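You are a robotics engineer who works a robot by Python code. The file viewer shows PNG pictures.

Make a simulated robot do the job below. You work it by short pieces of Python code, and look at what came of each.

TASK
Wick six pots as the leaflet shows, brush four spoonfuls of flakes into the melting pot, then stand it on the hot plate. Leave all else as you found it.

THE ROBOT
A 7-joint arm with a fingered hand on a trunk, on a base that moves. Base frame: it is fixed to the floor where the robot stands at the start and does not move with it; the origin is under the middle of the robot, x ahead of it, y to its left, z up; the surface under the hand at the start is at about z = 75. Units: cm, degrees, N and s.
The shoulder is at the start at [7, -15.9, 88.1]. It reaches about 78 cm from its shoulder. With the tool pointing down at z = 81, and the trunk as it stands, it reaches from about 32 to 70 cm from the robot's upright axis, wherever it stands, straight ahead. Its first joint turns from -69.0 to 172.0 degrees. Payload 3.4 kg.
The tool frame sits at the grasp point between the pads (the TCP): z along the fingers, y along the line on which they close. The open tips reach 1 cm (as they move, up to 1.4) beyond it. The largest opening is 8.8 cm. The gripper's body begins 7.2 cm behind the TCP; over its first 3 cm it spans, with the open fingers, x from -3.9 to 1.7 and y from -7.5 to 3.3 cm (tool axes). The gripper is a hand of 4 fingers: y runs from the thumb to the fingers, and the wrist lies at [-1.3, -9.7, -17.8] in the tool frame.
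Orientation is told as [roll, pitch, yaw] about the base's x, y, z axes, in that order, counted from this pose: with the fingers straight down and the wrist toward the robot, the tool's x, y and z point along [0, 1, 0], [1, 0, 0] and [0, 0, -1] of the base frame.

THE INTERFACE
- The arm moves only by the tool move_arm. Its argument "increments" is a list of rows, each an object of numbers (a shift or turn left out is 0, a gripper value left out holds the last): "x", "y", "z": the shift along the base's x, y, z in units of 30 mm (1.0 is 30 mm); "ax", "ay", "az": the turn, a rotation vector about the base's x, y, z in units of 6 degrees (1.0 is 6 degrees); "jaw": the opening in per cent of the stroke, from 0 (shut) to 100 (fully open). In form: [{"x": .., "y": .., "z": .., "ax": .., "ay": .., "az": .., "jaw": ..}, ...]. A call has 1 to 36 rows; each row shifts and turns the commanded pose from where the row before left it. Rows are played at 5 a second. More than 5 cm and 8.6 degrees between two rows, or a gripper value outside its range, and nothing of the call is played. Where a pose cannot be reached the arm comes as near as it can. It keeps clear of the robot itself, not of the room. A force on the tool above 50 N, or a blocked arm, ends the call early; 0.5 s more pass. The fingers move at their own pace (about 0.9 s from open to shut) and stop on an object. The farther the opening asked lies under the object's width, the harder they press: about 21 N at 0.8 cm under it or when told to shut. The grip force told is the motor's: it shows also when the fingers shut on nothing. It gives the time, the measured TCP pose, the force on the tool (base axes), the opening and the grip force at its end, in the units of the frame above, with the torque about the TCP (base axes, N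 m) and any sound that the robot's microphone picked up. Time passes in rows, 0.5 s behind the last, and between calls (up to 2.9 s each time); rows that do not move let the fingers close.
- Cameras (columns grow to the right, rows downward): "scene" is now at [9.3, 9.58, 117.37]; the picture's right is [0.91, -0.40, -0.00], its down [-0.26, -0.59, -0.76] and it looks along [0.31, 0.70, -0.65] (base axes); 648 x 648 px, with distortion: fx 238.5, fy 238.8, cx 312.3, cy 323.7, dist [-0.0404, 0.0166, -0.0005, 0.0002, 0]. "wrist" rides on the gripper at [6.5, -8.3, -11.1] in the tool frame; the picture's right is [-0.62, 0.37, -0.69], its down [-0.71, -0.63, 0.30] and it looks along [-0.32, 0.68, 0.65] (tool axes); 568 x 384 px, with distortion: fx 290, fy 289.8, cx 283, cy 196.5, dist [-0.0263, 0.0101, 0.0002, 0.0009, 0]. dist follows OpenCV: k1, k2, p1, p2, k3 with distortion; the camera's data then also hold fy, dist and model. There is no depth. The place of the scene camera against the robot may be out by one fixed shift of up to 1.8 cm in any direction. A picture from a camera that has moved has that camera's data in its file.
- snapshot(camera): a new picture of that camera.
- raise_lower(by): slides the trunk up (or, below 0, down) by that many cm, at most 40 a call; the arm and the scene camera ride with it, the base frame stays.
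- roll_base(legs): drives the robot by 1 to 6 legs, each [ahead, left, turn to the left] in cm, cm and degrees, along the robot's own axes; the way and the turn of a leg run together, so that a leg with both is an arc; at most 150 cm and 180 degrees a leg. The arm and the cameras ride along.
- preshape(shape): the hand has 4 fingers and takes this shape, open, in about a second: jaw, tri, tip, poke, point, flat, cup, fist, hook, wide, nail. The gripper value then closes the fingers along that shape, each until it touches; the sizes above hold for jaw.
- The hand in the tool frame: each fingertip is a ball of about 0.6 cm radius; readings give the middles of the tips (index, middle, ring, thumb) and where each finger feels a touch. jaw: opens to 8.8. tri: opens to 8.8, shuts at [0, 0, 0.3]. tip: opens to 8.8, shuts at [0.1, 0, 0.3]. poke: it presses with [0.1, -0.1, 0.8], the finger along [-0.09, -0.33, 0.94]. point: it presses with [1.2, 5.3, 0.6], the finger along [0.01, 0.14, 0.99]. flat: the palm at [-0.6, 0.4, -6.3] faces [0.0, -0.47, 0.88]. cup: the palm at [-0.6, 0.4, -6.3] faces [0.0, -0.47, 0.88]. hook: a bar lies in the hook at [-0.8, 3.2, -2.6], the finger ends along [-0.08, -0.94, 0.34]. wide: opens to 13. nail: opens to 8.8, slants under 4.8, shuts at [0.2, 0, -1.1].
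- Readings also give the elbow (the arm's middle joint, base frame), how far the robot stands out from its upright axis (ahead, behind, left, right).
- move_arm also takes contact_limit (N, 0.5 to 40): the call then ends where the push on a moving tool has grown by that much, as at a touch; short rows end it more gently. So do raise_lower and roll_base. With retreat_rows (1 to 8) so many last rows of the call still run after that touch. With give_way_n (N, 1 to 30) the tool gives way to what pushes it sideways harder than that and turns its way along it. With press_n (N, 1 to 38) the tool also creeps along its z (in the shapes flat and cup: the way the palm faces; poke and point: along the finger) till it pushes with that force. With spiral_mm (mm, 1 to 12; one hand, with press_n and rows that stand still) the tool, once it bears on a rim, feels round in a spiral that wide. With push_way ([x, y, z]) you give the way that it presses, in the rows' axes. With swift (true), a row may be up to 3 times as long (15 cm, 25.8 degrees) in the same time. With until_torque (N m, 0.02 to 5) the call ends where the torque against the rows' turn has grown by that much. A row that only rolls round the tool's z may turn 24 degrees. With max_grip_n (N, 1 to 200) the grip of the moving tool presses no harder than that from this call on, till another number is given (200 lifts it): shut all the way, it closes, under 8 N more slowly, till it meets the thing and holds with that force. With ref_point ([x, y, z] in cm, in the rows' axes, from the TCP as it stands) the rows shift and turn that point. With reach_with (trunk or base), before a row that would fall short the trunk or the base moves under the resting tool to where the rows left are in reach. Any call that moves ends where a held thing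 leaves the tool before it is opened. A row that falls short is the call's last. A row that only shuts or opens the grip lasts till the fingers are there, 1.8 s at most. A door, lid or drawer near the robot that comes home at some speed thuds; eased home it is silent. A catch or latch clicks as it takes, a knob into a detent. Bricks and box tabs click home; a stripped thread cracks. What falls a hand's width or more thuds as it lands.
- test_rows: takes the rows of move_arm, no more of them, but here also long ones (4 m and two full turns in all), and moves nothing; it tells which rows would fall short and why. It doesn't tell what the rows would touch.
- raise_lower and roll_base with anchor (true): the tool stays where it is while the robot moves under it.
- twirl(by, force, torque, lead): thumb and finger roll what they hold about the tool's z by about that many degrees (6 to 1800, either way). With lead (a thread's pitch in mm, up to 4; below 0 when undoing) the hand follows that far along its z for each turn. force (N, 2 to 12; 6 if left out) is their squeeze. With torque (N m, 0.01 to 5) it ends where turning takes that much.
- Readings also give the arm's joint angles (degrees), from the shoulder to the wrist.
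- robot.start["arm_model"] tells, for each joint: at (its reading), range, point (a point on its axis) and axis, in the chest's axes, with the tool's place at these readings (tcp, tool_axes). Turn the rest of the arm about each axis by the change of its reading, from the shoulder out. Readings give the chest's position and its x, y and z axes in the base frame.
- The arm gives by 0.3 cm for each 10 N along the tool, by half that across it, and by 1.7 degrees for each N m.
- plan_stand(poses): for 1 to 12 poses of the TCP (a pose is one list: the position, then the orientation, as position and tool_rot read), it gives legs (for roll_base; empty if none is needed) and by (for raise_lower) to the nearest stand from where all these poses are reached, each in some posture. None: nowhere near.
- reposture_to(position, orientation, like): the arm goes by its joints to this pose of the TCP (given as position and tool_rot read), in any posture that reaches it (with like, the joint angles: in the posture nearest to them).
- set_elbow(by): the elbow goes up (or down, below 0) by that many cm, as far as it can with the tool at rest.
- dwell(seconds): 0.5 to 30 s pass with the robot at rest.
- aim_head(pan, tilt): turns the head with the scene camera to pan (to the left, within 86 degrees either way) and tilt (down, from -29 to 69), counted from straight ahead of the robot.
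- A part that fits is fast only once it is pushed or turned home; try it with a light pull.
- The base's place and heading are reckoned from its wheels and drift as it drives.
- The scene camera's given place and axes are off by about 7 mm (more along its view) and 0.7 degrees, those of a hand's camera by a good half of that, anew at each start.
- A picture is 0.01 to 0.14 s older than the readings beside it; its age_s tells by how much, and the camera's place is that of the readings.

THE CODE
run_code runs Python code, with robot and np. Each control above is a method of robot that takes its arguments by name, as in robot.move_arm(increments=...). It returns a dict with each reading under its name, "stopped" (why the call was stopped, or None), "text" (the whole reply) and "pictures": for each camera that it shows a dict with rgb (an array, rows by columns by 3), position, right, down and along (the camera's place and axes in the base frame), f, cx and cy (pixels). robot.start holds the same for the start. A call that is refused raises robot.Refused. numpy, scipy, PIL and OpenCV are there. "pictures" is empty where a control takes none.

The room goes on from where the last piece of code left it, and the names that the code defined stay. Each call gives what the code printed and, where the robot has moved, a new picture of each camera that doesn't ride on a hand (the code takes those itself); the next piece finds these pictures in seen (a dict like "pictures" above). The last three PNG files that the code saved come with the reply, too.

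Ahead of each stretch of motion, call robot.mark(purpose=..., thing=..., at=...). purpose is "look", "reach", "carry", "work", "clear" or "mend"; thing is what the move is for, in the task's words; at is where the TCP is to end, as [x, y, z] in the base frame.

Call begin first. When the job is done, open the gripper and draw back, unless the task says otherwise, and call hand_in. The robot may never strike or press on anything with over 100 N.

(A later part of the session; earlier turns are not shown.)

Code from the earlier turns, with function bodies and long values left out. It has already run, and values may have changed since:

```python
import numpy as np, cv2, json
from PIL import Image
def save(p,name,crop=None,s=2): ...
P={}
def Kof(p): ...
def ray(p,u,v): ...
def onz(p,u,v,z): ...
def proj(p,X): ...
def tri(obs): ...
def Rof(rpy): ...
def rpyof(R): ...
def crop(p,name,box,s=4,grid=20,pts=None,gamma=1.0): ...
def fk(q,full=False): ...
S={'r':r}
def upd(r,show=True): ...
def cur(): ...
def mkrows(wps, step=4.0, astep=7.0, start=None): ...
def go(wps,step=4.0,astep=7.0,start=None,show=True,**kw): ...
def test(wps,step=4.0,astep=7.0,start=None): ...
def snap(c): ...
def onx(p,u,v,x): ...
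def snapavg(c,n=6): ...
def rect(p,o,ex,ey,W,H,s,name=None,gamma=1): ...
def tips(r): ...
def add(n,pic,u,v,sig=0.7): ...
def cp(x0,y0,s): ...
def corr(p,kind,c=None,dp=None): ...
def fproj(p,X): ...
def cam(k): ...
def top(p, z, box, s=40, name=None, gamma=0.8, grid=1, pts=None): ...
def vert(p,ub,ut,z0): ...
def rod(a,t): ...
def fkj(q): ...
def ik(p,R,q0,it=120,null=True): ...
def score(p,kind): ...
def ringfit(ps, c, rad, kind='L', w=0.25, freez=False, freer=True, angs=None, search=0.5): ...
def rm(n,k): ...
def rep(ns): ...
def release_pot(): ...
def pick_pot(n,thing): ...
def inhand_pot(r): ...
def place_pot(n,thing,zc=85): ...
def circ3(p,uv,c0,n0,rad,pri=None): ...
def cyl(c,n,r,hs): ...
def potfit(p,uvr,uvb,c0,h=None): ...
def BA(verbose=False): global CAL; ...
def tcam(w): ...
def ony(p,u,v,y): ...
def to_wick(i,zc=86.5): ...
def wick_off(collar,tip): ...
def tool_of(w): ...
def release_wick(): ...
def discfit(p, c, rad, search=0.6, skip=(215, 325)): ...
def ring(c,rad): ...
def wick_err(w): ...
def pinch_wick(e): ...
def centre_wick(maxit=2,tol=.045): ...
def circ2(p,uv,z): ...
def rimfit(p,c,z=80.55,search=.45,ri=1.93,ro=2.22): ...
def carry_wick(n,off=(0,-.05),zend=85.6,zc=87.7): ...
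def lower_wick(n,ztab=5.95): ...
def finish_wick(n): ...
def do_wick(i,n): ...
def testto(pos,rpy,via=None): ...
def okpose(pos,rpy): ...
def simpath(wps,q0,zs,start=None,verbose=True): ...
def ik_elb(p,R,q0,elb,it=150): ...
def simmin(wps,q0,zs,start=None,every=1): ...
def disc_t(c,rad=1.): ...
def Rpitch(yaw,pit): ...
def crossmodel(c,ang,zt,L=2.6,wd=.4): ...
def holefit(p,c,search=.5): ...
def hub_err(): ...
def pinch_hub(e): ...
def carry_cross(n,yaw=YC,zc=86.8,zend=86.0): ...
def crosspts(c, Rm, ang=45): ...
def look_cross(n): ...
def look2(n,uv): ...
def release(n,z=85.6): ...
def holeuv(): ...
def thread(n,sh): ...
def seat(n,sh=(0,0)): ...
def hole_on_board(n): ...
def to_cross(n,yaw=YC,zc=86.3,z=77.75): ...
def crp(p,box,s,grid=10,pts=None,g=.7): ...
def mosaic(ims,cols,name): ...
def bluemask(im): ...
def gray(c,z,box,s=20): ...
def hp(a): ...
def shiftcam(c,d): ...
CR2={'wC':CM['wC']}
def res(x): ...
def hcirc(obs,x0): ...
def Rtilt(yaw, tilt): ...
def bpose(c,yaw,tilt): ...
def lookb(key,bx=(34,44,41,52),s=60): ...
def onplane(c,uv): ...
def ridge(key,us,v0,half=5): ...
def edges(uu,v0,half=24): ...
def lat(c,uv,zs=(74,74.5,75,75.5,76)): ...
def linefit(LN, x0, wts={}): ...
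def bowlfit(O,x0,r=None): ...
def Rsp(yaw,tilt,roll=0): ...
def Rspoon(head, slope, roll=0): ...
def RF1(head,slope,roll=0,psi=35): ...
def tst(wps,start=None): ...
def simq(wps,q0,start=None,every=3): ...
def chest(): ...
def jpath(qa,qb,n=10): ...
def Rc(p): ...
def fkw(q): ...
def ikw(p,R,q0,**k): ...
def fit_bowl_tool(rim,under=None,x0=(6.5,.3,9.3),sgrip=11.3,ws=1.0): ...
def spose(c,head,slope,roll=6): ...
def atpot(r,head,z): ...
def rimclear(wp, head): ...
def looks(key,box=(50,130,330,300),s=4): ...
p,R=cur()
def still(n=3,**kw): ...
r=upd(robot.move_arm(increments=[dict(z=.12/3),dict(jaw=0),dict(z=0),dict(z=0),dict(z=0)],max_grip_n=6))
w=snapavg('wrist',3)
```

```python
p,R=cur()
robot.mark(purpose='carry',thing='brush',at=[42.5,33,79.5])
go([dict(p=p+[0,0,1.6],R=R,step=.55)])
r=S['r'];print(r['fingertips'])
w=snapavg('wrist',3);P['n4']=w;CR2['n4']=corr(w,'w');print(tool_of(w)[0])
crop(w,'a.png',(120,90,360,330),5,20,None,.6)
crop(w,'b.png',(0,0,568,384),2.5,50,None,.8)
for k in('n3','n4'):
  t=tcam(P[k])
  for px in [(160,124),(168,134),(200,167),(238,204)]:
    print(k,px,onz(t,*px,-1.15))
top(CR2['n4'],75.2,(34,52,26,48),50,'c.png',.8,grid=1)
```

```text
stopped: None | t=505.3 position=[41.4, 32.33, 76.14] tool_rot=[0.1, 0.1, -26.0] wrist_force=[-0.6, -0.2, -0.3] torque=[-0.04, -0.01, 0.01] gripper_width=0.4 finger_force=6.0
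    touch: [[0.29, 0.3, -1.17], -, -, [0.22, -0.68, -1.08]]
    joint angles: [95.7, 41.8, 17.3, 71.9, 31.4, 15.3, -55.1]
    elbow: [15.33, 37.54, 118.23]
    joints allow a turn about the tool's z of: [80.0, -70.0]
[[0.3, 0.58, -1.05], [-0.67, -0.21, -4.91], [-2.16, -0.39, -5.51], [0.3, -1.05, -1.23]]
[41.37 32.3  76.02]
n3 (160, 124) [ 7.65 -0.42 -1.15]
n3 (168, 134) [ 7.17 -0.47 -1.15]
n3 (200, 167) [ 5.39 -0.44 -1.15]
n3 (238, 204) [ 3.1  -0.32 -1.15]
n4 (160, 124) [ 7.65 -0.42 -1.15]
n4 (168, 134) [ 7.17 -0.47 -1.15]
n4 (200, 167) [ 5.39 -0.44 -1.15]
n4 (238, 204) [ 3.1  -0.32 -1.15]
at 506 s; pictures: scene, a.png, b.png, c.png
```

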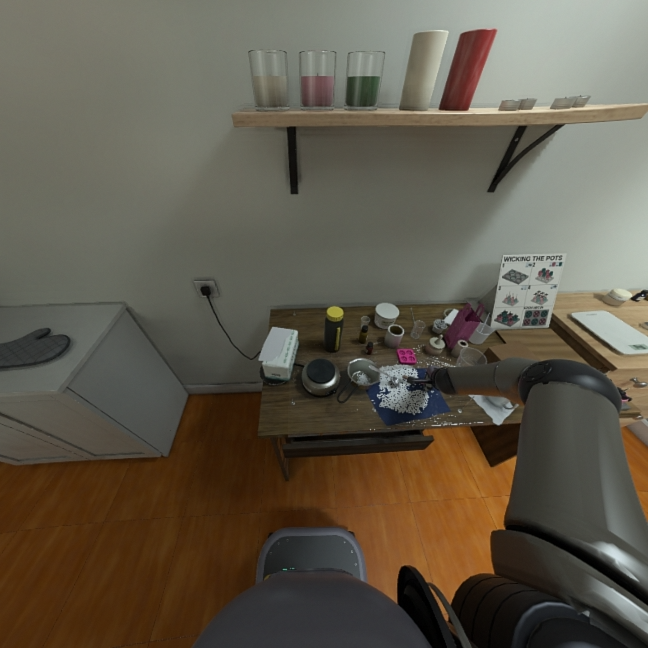

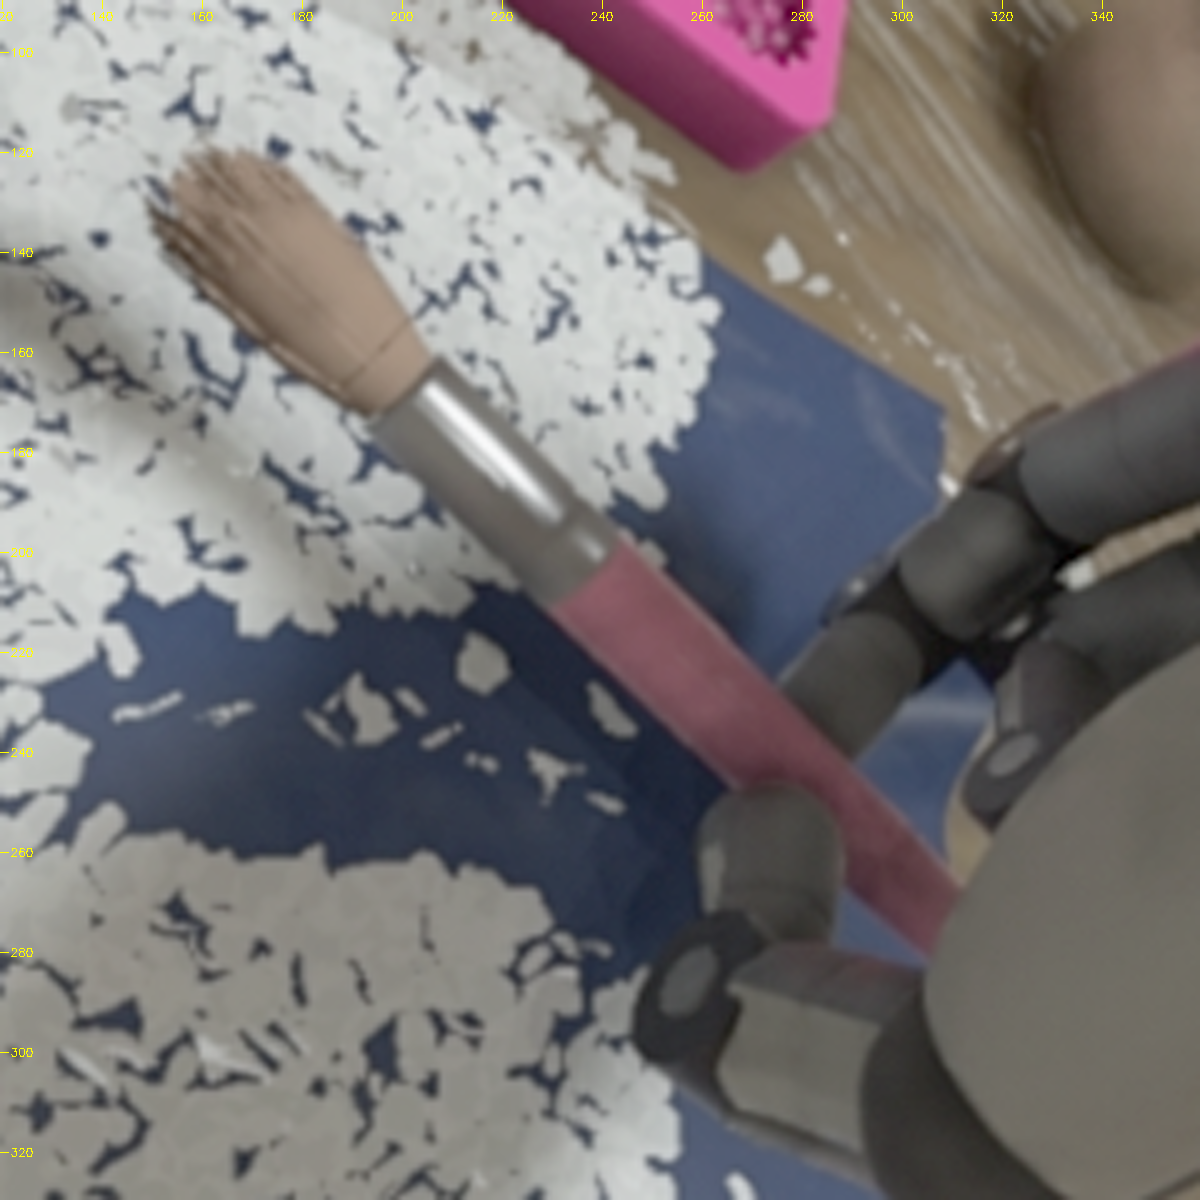

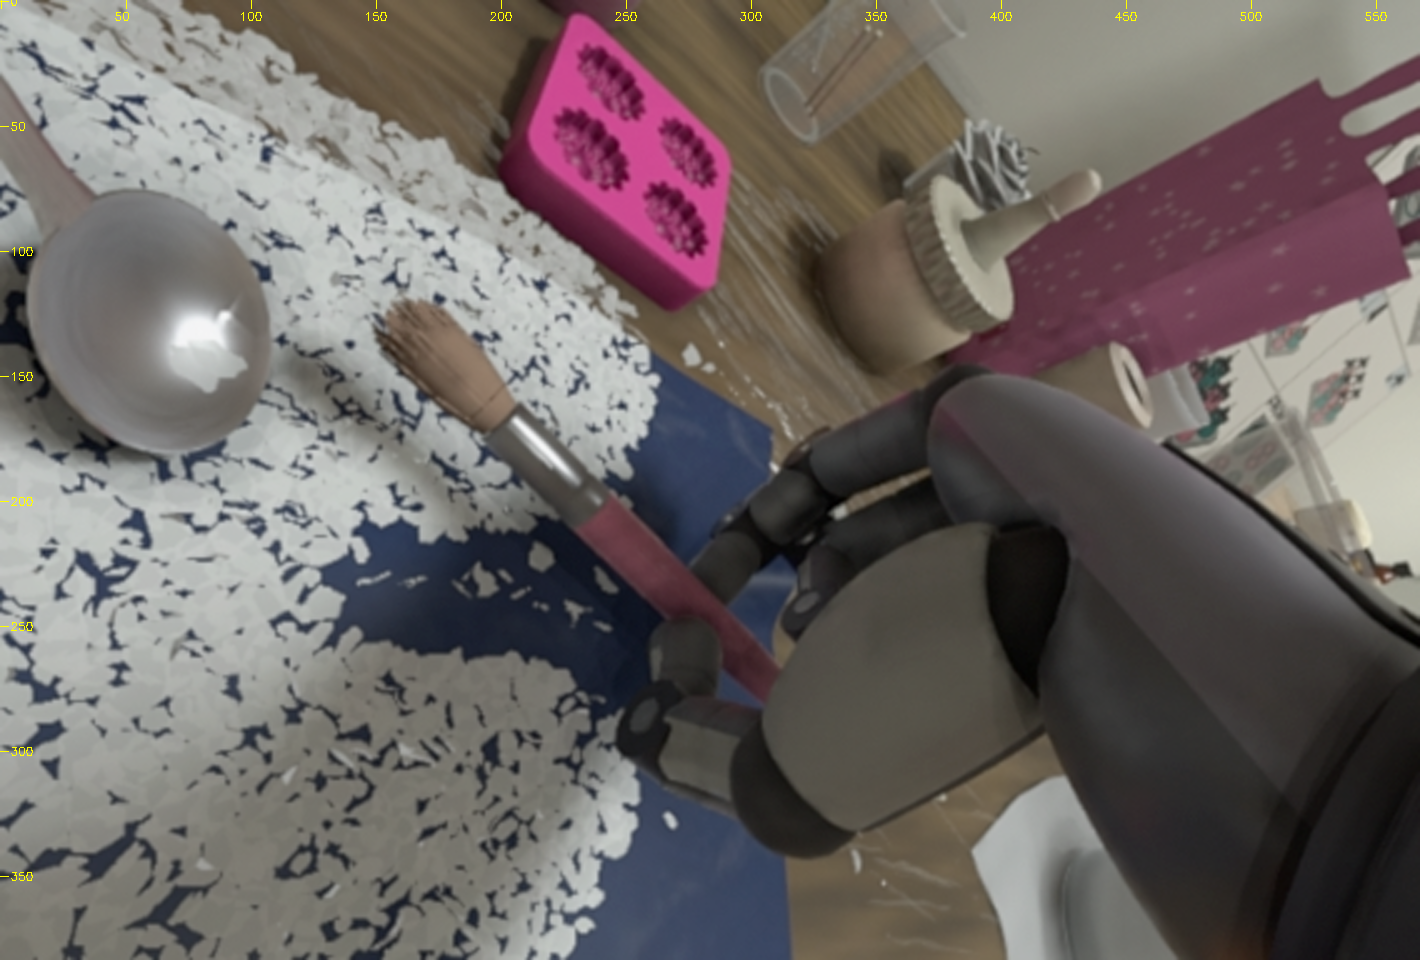

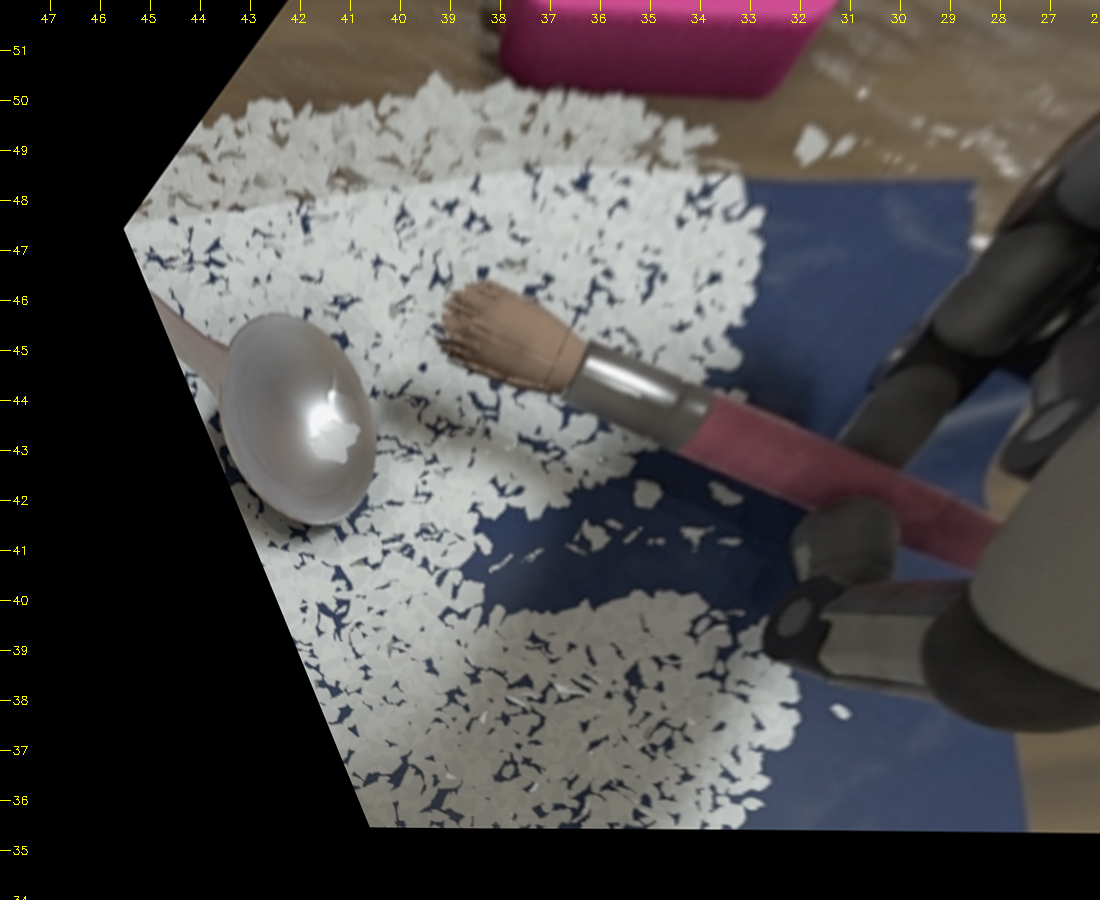

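```python
CT=np.array([7.15,-.5,-1.1])
def lookc(key,bx=(37,49,34,46),s=80):
    w=snapavg('wrist',3);P[key]=w;CR2[key]=corr(w,'w');pt,Rt=tool_of(w);print('CT',pt+Rt@CT,S['r'].get('touch'))
    crop(w,'a.png',(20,0,290,240),4.5,20,fproj(tcam(w),np.array([CT,CT+[.6,0,0],[3.1,-.32,-1.12]])),.8)
    top(CR2[key],75.2,bx,s,'b.png',.8,grid=1)
wps=[dict(**bpose([43.3,37.2,76.6],-8,35),step=2.5,astep=7),dict(**bpose([43.2,37.2,75.4],-8,35),step=.6)]
print(test(wps)['text'])
robot.mark(purpose='work',thing='flakes',at=[float(v) for v in wps[-1]['p']])
go(wps)
lookc('n5')
```

```text
9 every row is in reach
fingertips at the last pose, as now bent (base frame): [[43.5, 31.4, 79.2], [42.9, 32.9, 83.0], [42.6, 32.1, 84.4], [41.8, 31.7, 79.5]]
every row is in reach
fingertips at the last pose, as now bent (base frame): [[43.5, 31.4, 79.2], [42.9, 32.9, 83.0], [42.6, 32.1, 84.4], [41.8, 31.7, 79.5]]
stopped: None | t=511.4 position=[42.77, 30.68, 78.67] tool_rot=[-34.8, 0.1, -7.7] wrist_force=[0.4, -0.2, -0.5] torque=[0.01, 0.0, 0.0] gripper_width=0.4 finger_force=5.6
    touch: [[0.26, 0.29, -1.13], -, -, [0.18, -0.68, -1.1]]
    joint angles: [96.8, 21.4, 0.6, 71.9, 41.6, 29.5, -73.9]
    elbow: [20.19, 45.46, 119.35]
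    joints allow a turn about the tool's z of: [70.0, -80.0]
CT [43.07 37.35 75.31] [[0.26, 0.29, -1.13], None, None, [0.18, -0.68, -1.1]]
at 512 s; pictures: scene, a.png, b.png
```

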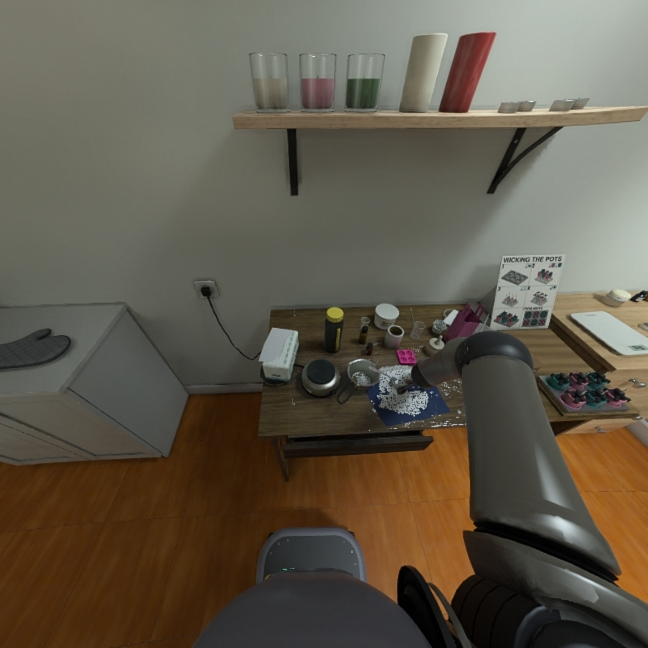

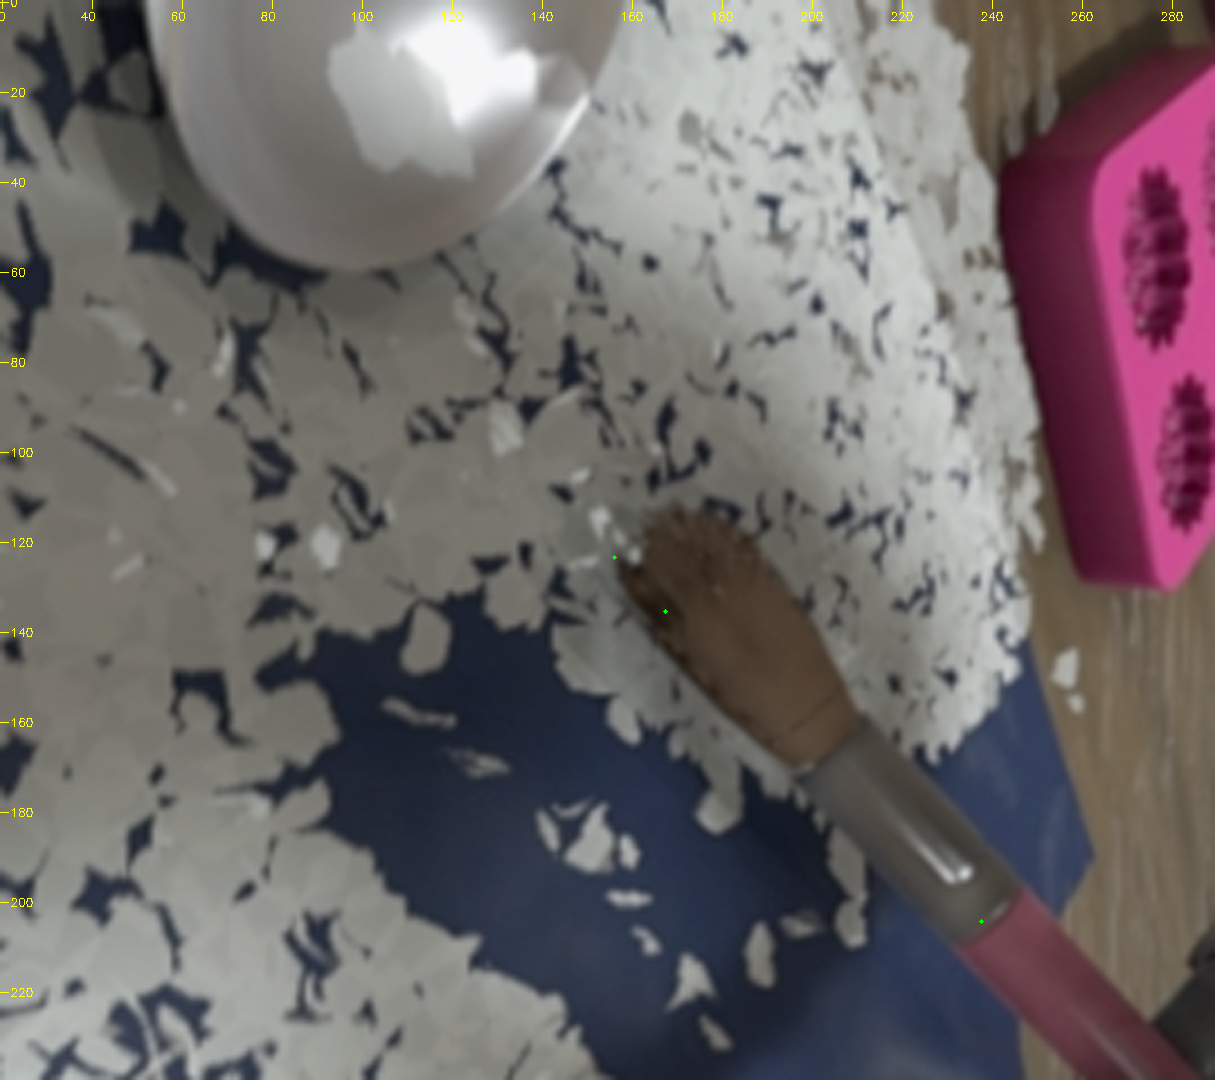

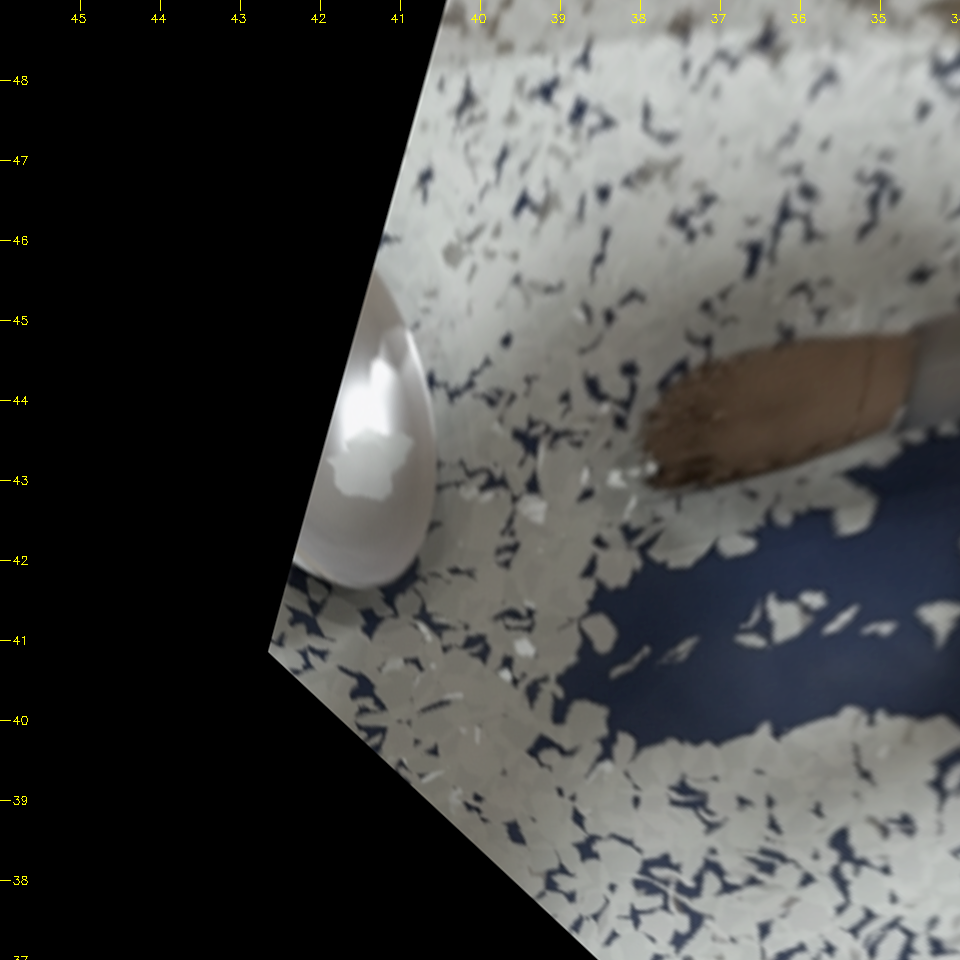

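```python
p,R=cur()
go([dict(p=p+[-.1,2.3,0],R=R,step=.6),dict(p=p+[-.1,3.0,.2],R=R,step=.4)])
lookc('n6')
```

```text
stopped: None | t=516.6 position=[42.63, 33.7, 78.85] tool_rot=[-34.8, 0.1, -7.6] wrist_force=[-0.4, 0.5, 0.5] torque=[-0.01, 0.01, 0.03] gripper_width=0.4 finger_force=6.0
    touch: [[0.33, 0.31, -1.15], -, -, [0.24, -0.73, -1.09]]
    joint angles: [98.4, 18.4, 1.4, 75.9, 43.7, 32.9, -73.4]
    elbow: [20.68, 46.89, 119.96]
    joints allow a turn about the tool's z of: [80.0, -90.0]
CT [43.06 40.27 75.59] [[0.33, 0.31, -1.15], None, None, [0.24, -0.73, -1.09]]
at 517 s; pictures: scene, a.png, b.png
```

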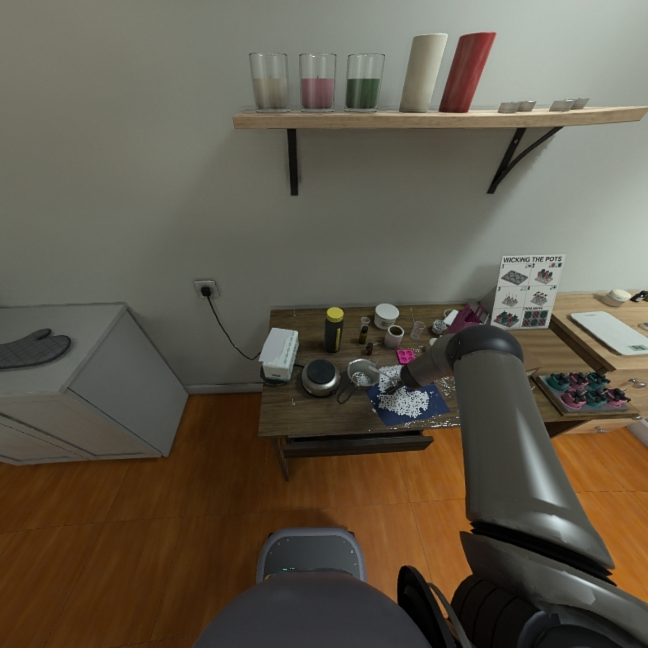

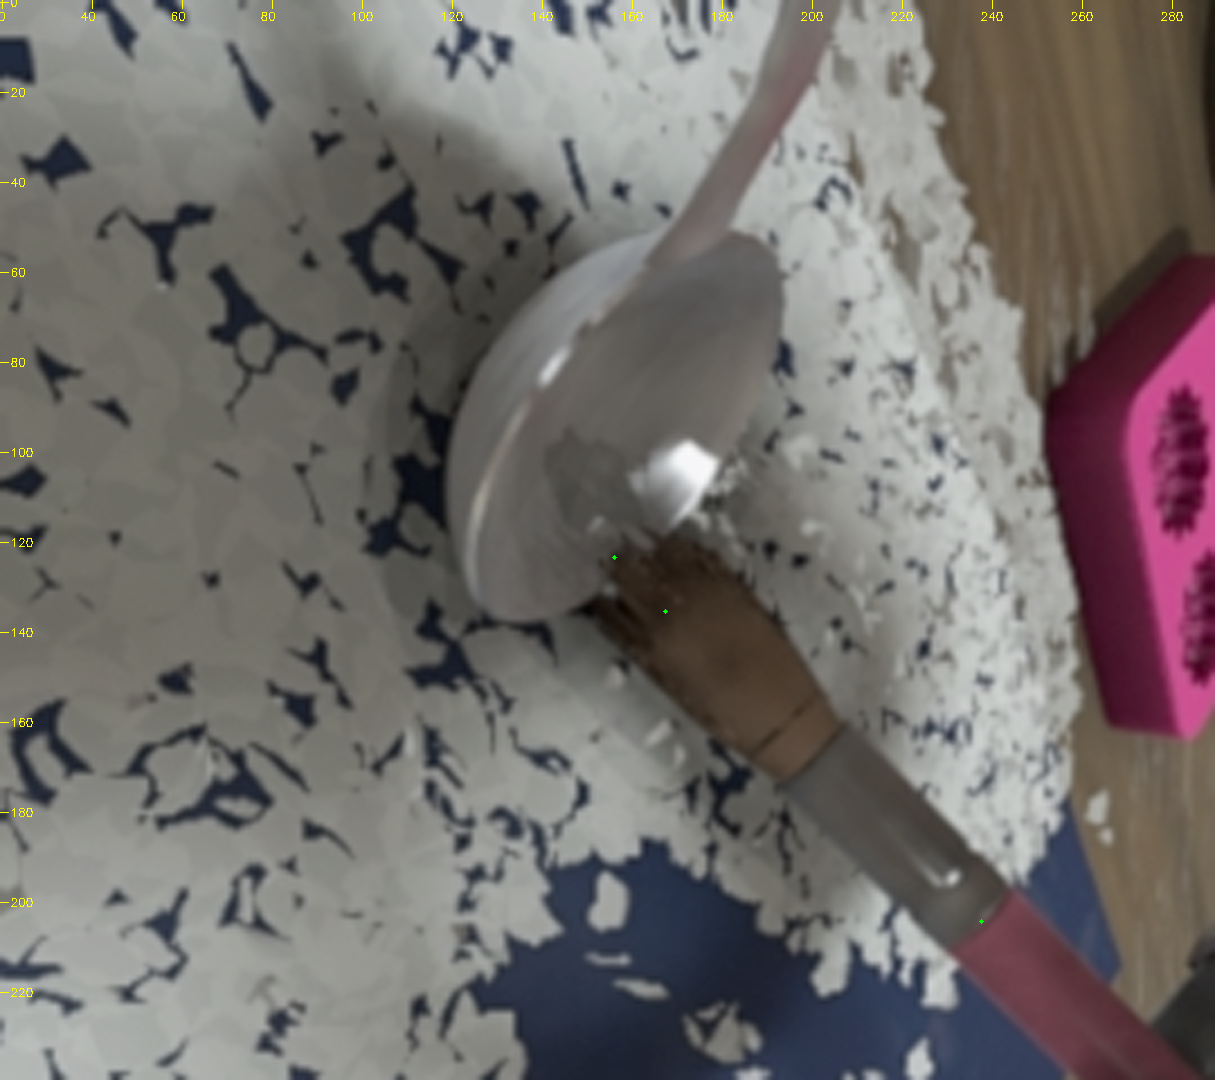

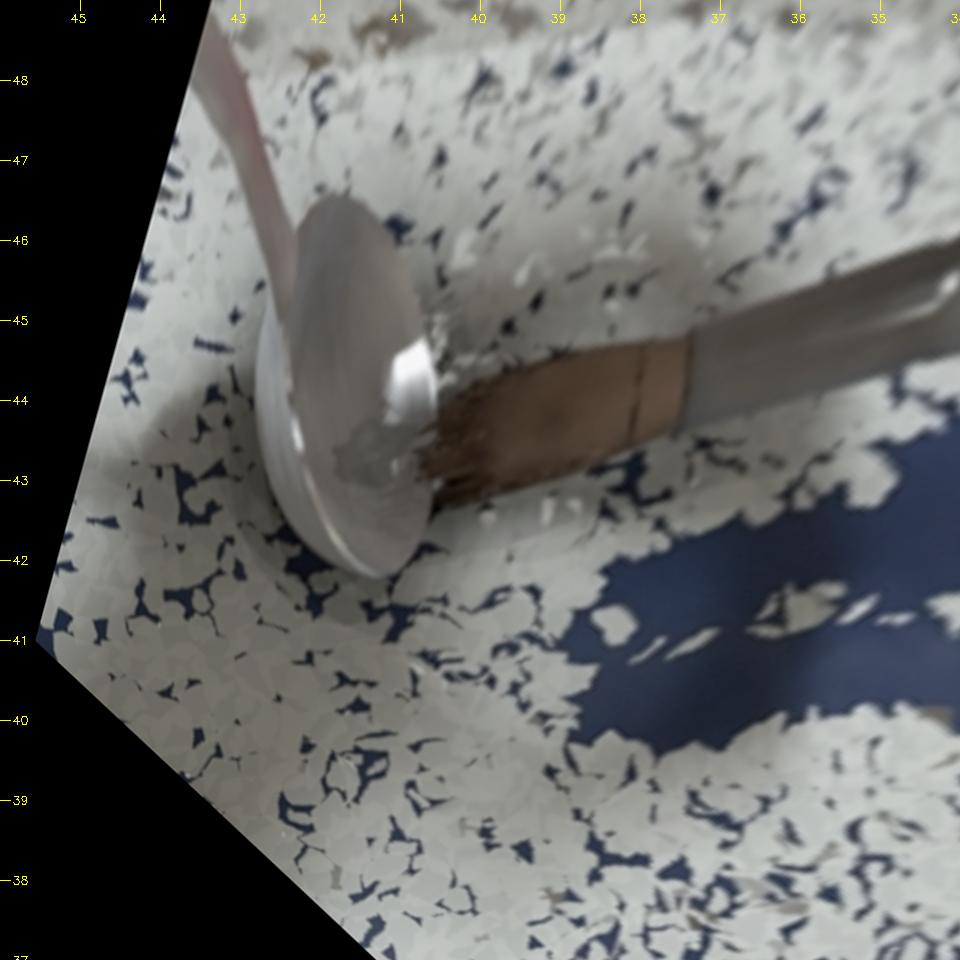

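```python
go([dict(**bpose([43.1,39.5,76.6],-8,35),step=1.2),dict(**bpose([44.0,36.0,77.0],0,35),step=2)])
lookc('n7',(37,49,32,44))
ims=[]
for k in('n5','n6','n7'):
    top(CR2[k],75.2,(39,48,34,43),70,'t.png',.8,grid=1);ims.append(Image.open('t.png').copy())
mosaic(ims,3,'c.png')
```

```text
stopped: None | t=521.4 position=[44.61, 29.38, 80.04] tool_rot=[-35.0, -0.3, -0.4] wrist_force=[-0.1, 0.3, 0.3] torque=[0.04, 0.0, 0.02] gripper_width=0.4 finger_force=6.0
    touch: [[0.31, 0.28, -1.11], -, -, [0.16, -0.71, -1.09]]
    joint angles: [98.4, 25.0, 1.2, 70.4, 29.5, 25.1, -72.2]
    elbow: [19.7, 43.78, 119.88]
    joints allow a turn about the tool's z of: [80.0, -70.0]
CT [44.04 36.08 76.73] [[0.31, 0.28, -1.11], None, None, [0.16, -0.71, -1.09]]
Traceback (most recent call last):
  File "code224", line 6, in <module>
    mosaic(ims,3,'c.png')
    ~~~~~~^^^^^^^^^^^^^^^
  File "code140", line 6, in mosaic
    h=max(i.shape[0] for i in ims);w=max(i.shape[1] for i in ims)
  File "code140", line 6, in <genexpr>
    h=max(i.shape[0] for i in ims);w=max(i.shape[1] for i in ims)
          ^^^^^^^
AttributeError: 'Image' object has no attribute 'shape'. Did you mean: 'save'?
at 522 s; pictures: scene, a.png, b.png, t.png
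```

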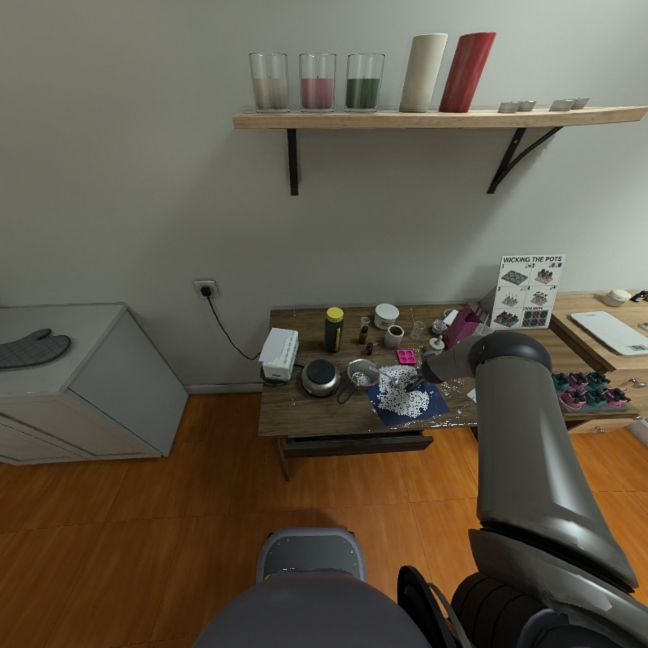

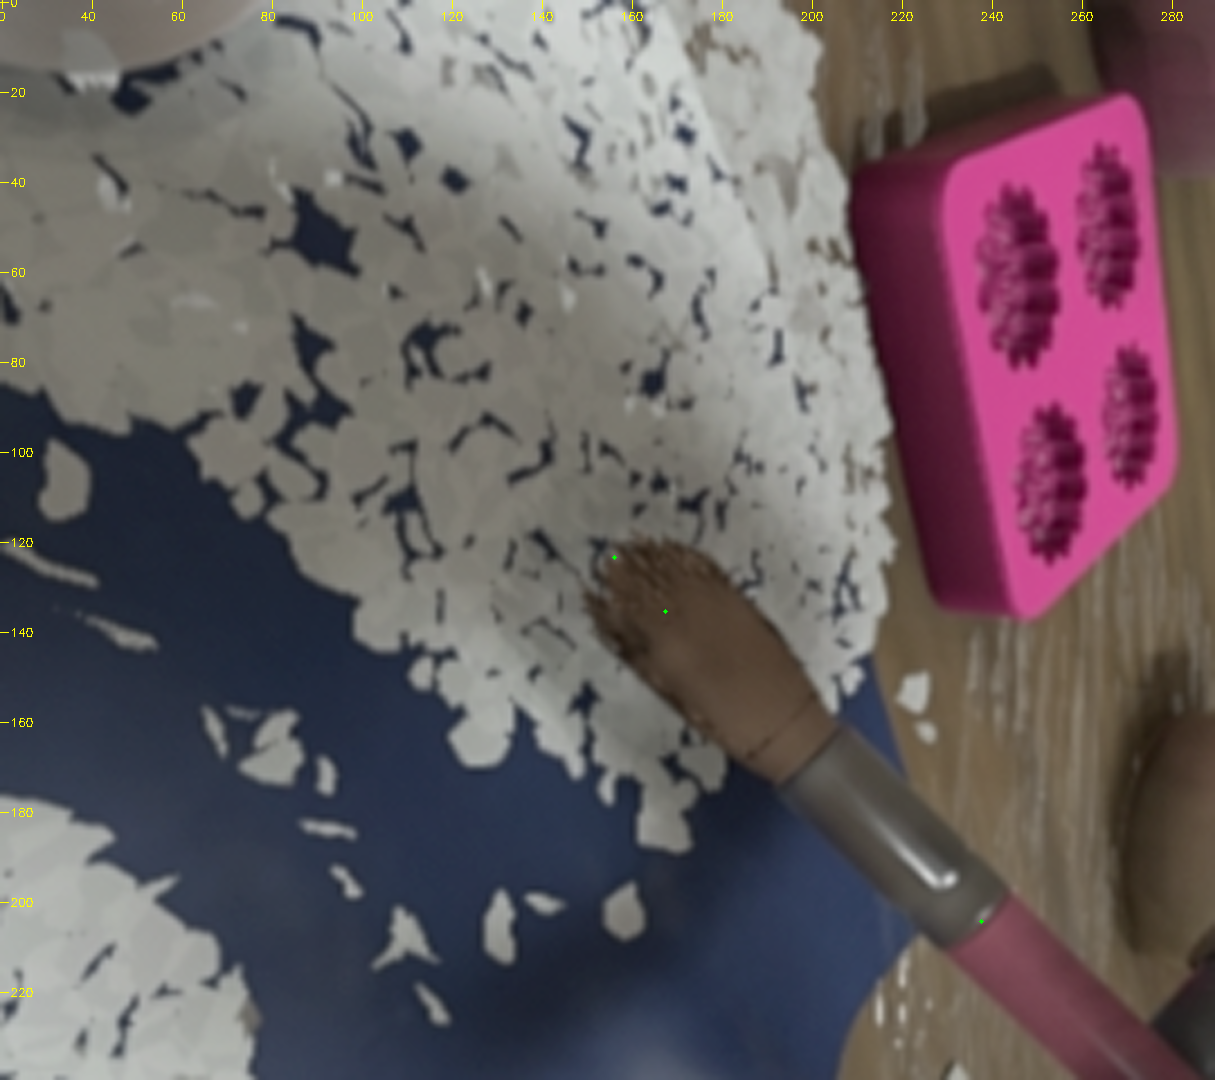

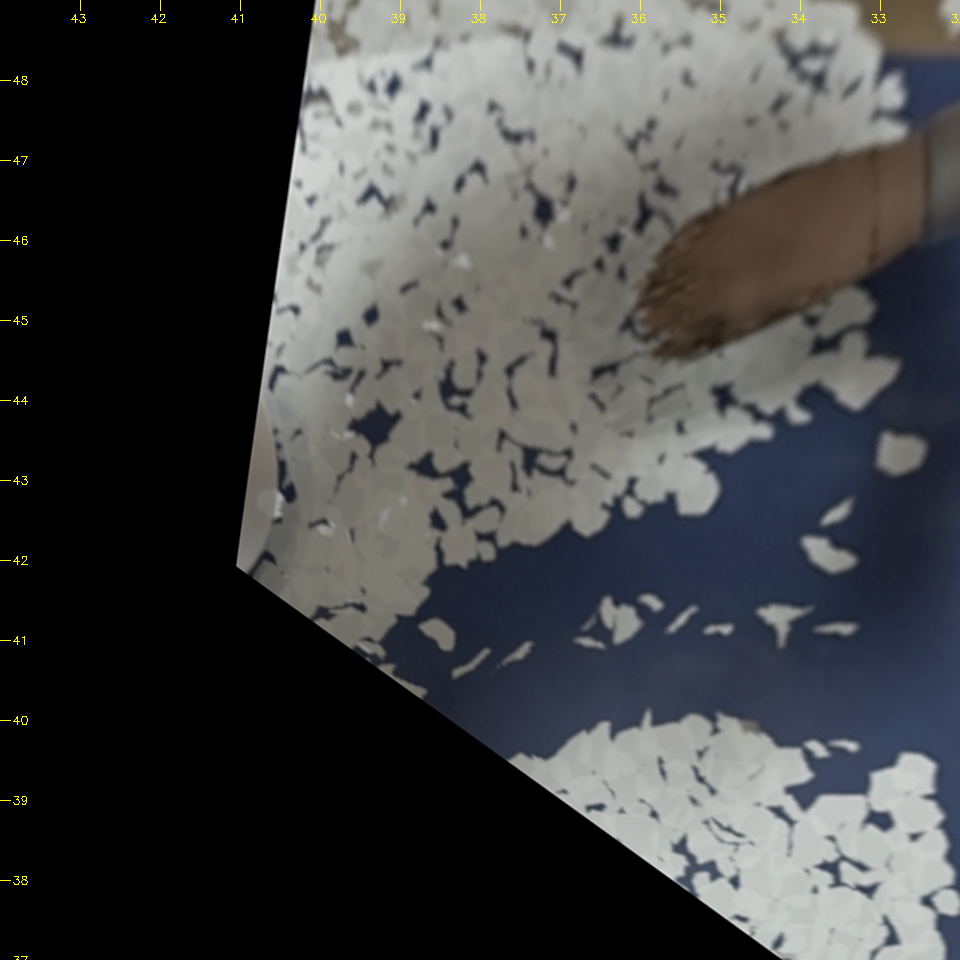

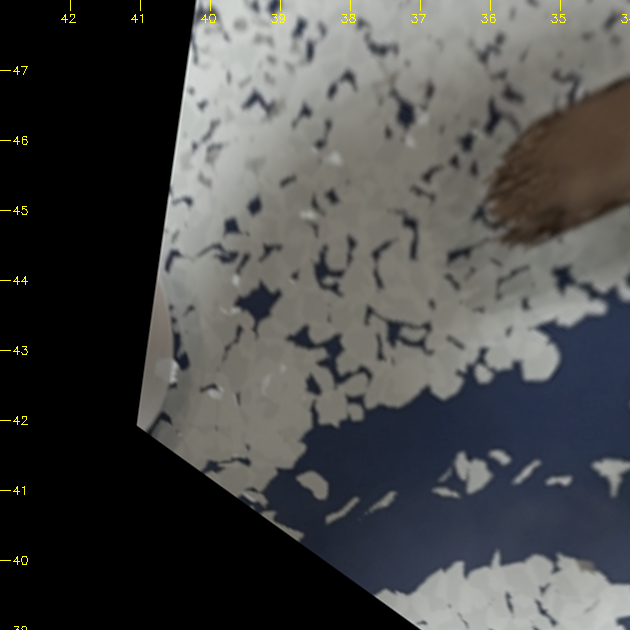

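```python
go([dict(**bpose([44.0,36.2,75.6],0,40),step=1.2),dict(**bpose([44.0,36.4,74.95],0,40),step=.4),dict(**bpose([43.5,38.6,74.95],0,40),step=.6)])
lookc('n8',(37,49,32,44))
```

```text
stopped: None | t=526.9 position=[43.91, 32.51, 78.57] tool_rot=[-40.0, 0.3, 0.2] wrist_force=[-0.9, 0.8, -0.1] torque=[0.03, 0.02, 0.0] gripper_width=0.4 finger_force=6.4
    touch: [[0.33, 0.33, -1.16], -, -, [0.19, -0.68, -1.14]]
    joint angles: [96.0, 18.4, 0.1, 72.8, 34.7, 32.6, -73.0]
    elbow: [20.81, 46.67, 118.84]
    joints allow a turn about the tool's z of: [80.0, -80.0]
CT [43.49 38.7  74.83] [[0.33, 0.33, -1.16], None, None, [0.19, -0.68, -1.14]]
at 527 s; pictures: scene, a.png, b.png
```

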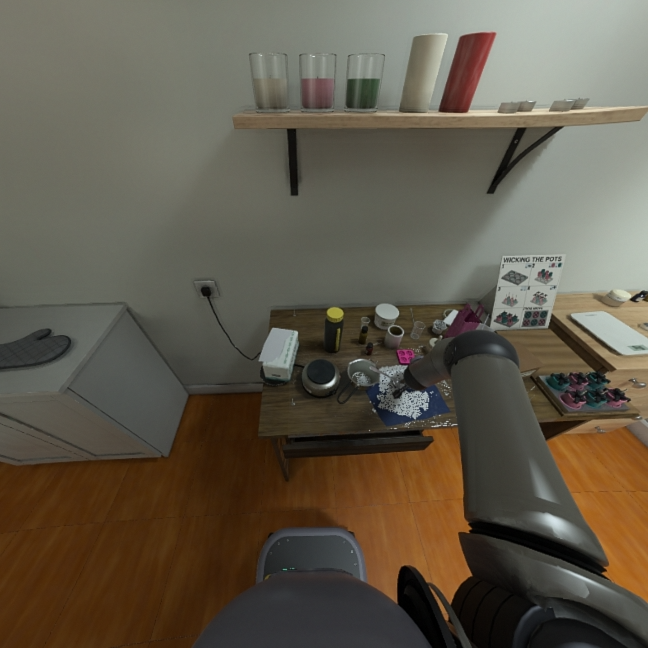

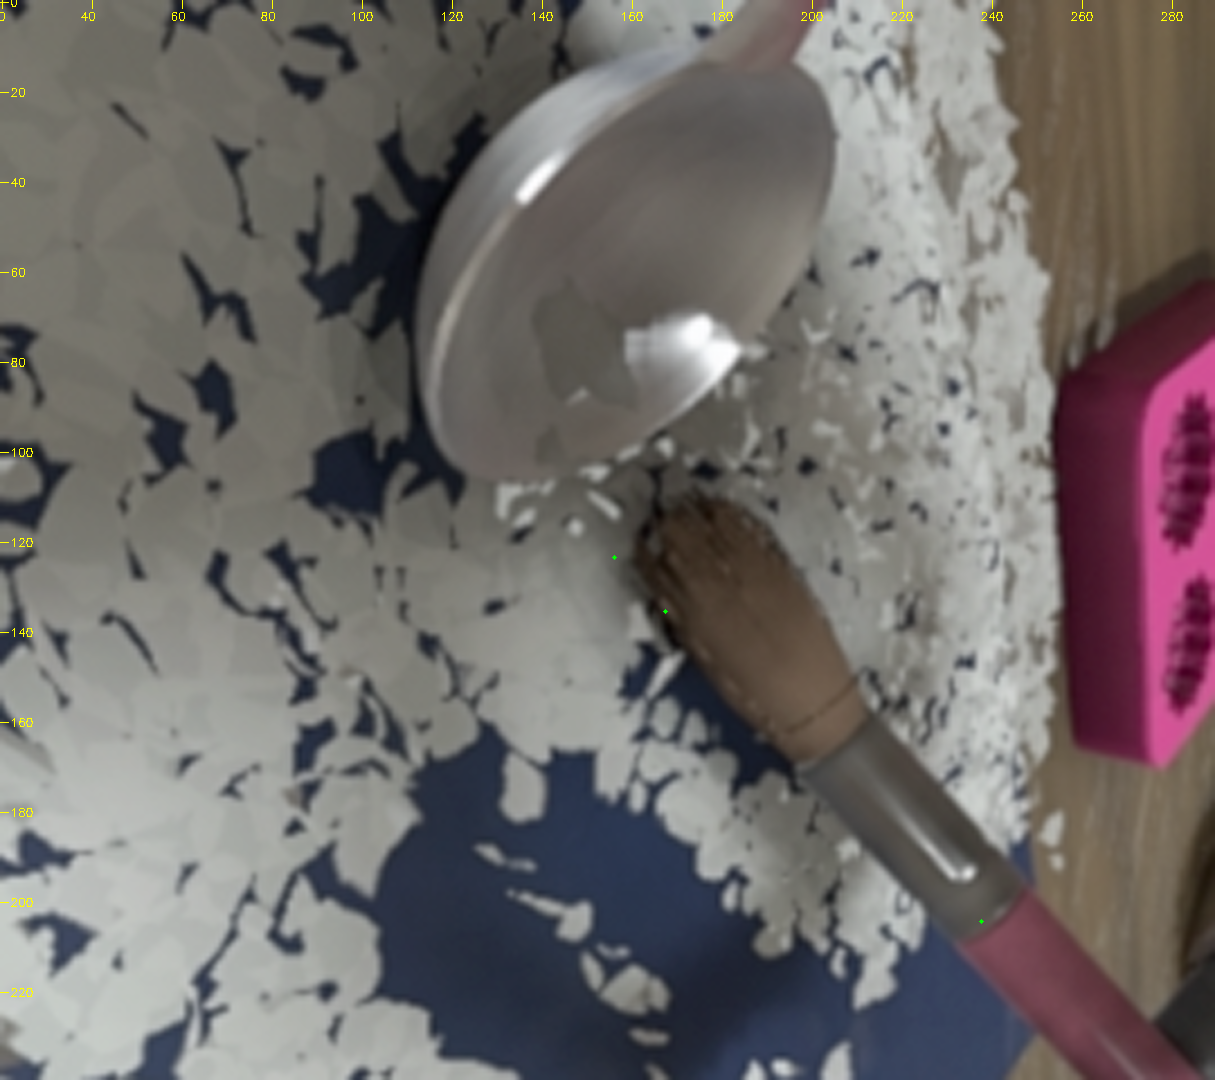

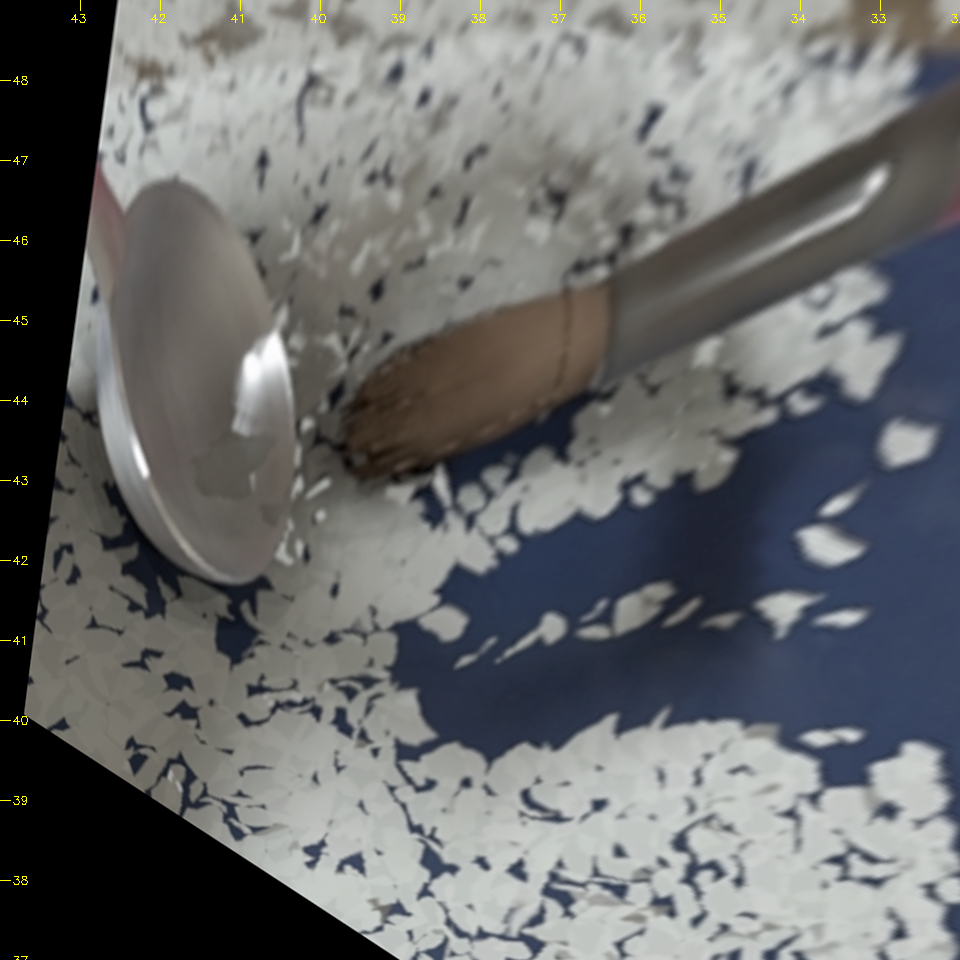

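```python
p,R=cur()
go([dict(p=p+[-.15,.9,0.05],R=R,step=.35),dict(p=p+[-.15,1.6,.35],R=R,step=.35)])
lookc('n9',(37,49,34,46))
```

```text
stopped: None | t=532.0 position=[43.83, 34.21, 79.27] tool_rot=[-40.0, 0.2, 0.2] wrist_force=[0.3, 0.8, 0.3] torque=[-0.02, -0.01, -0.01] gripper_width=0.4 finger_force=5.8
    touch: [[0.3, 0.22, -1.14], -, -, [0.22, -0.57, -1.16]]
    joint angles: [97.7, 16.6, 0.3, 75.9, 36.4, 34.5, -73.2]
    elbow: [21.22, 47.63, 119.86]
    joints allow a turn about the tool's z of: [80.0, -90.0]
CT [43.22 40.58 75.43] [[0.3, 0.22, -1.14], None, None, [0.22, -0.57, -1.16]]
at 533 s; pictures: scene, a.png, b.png
```

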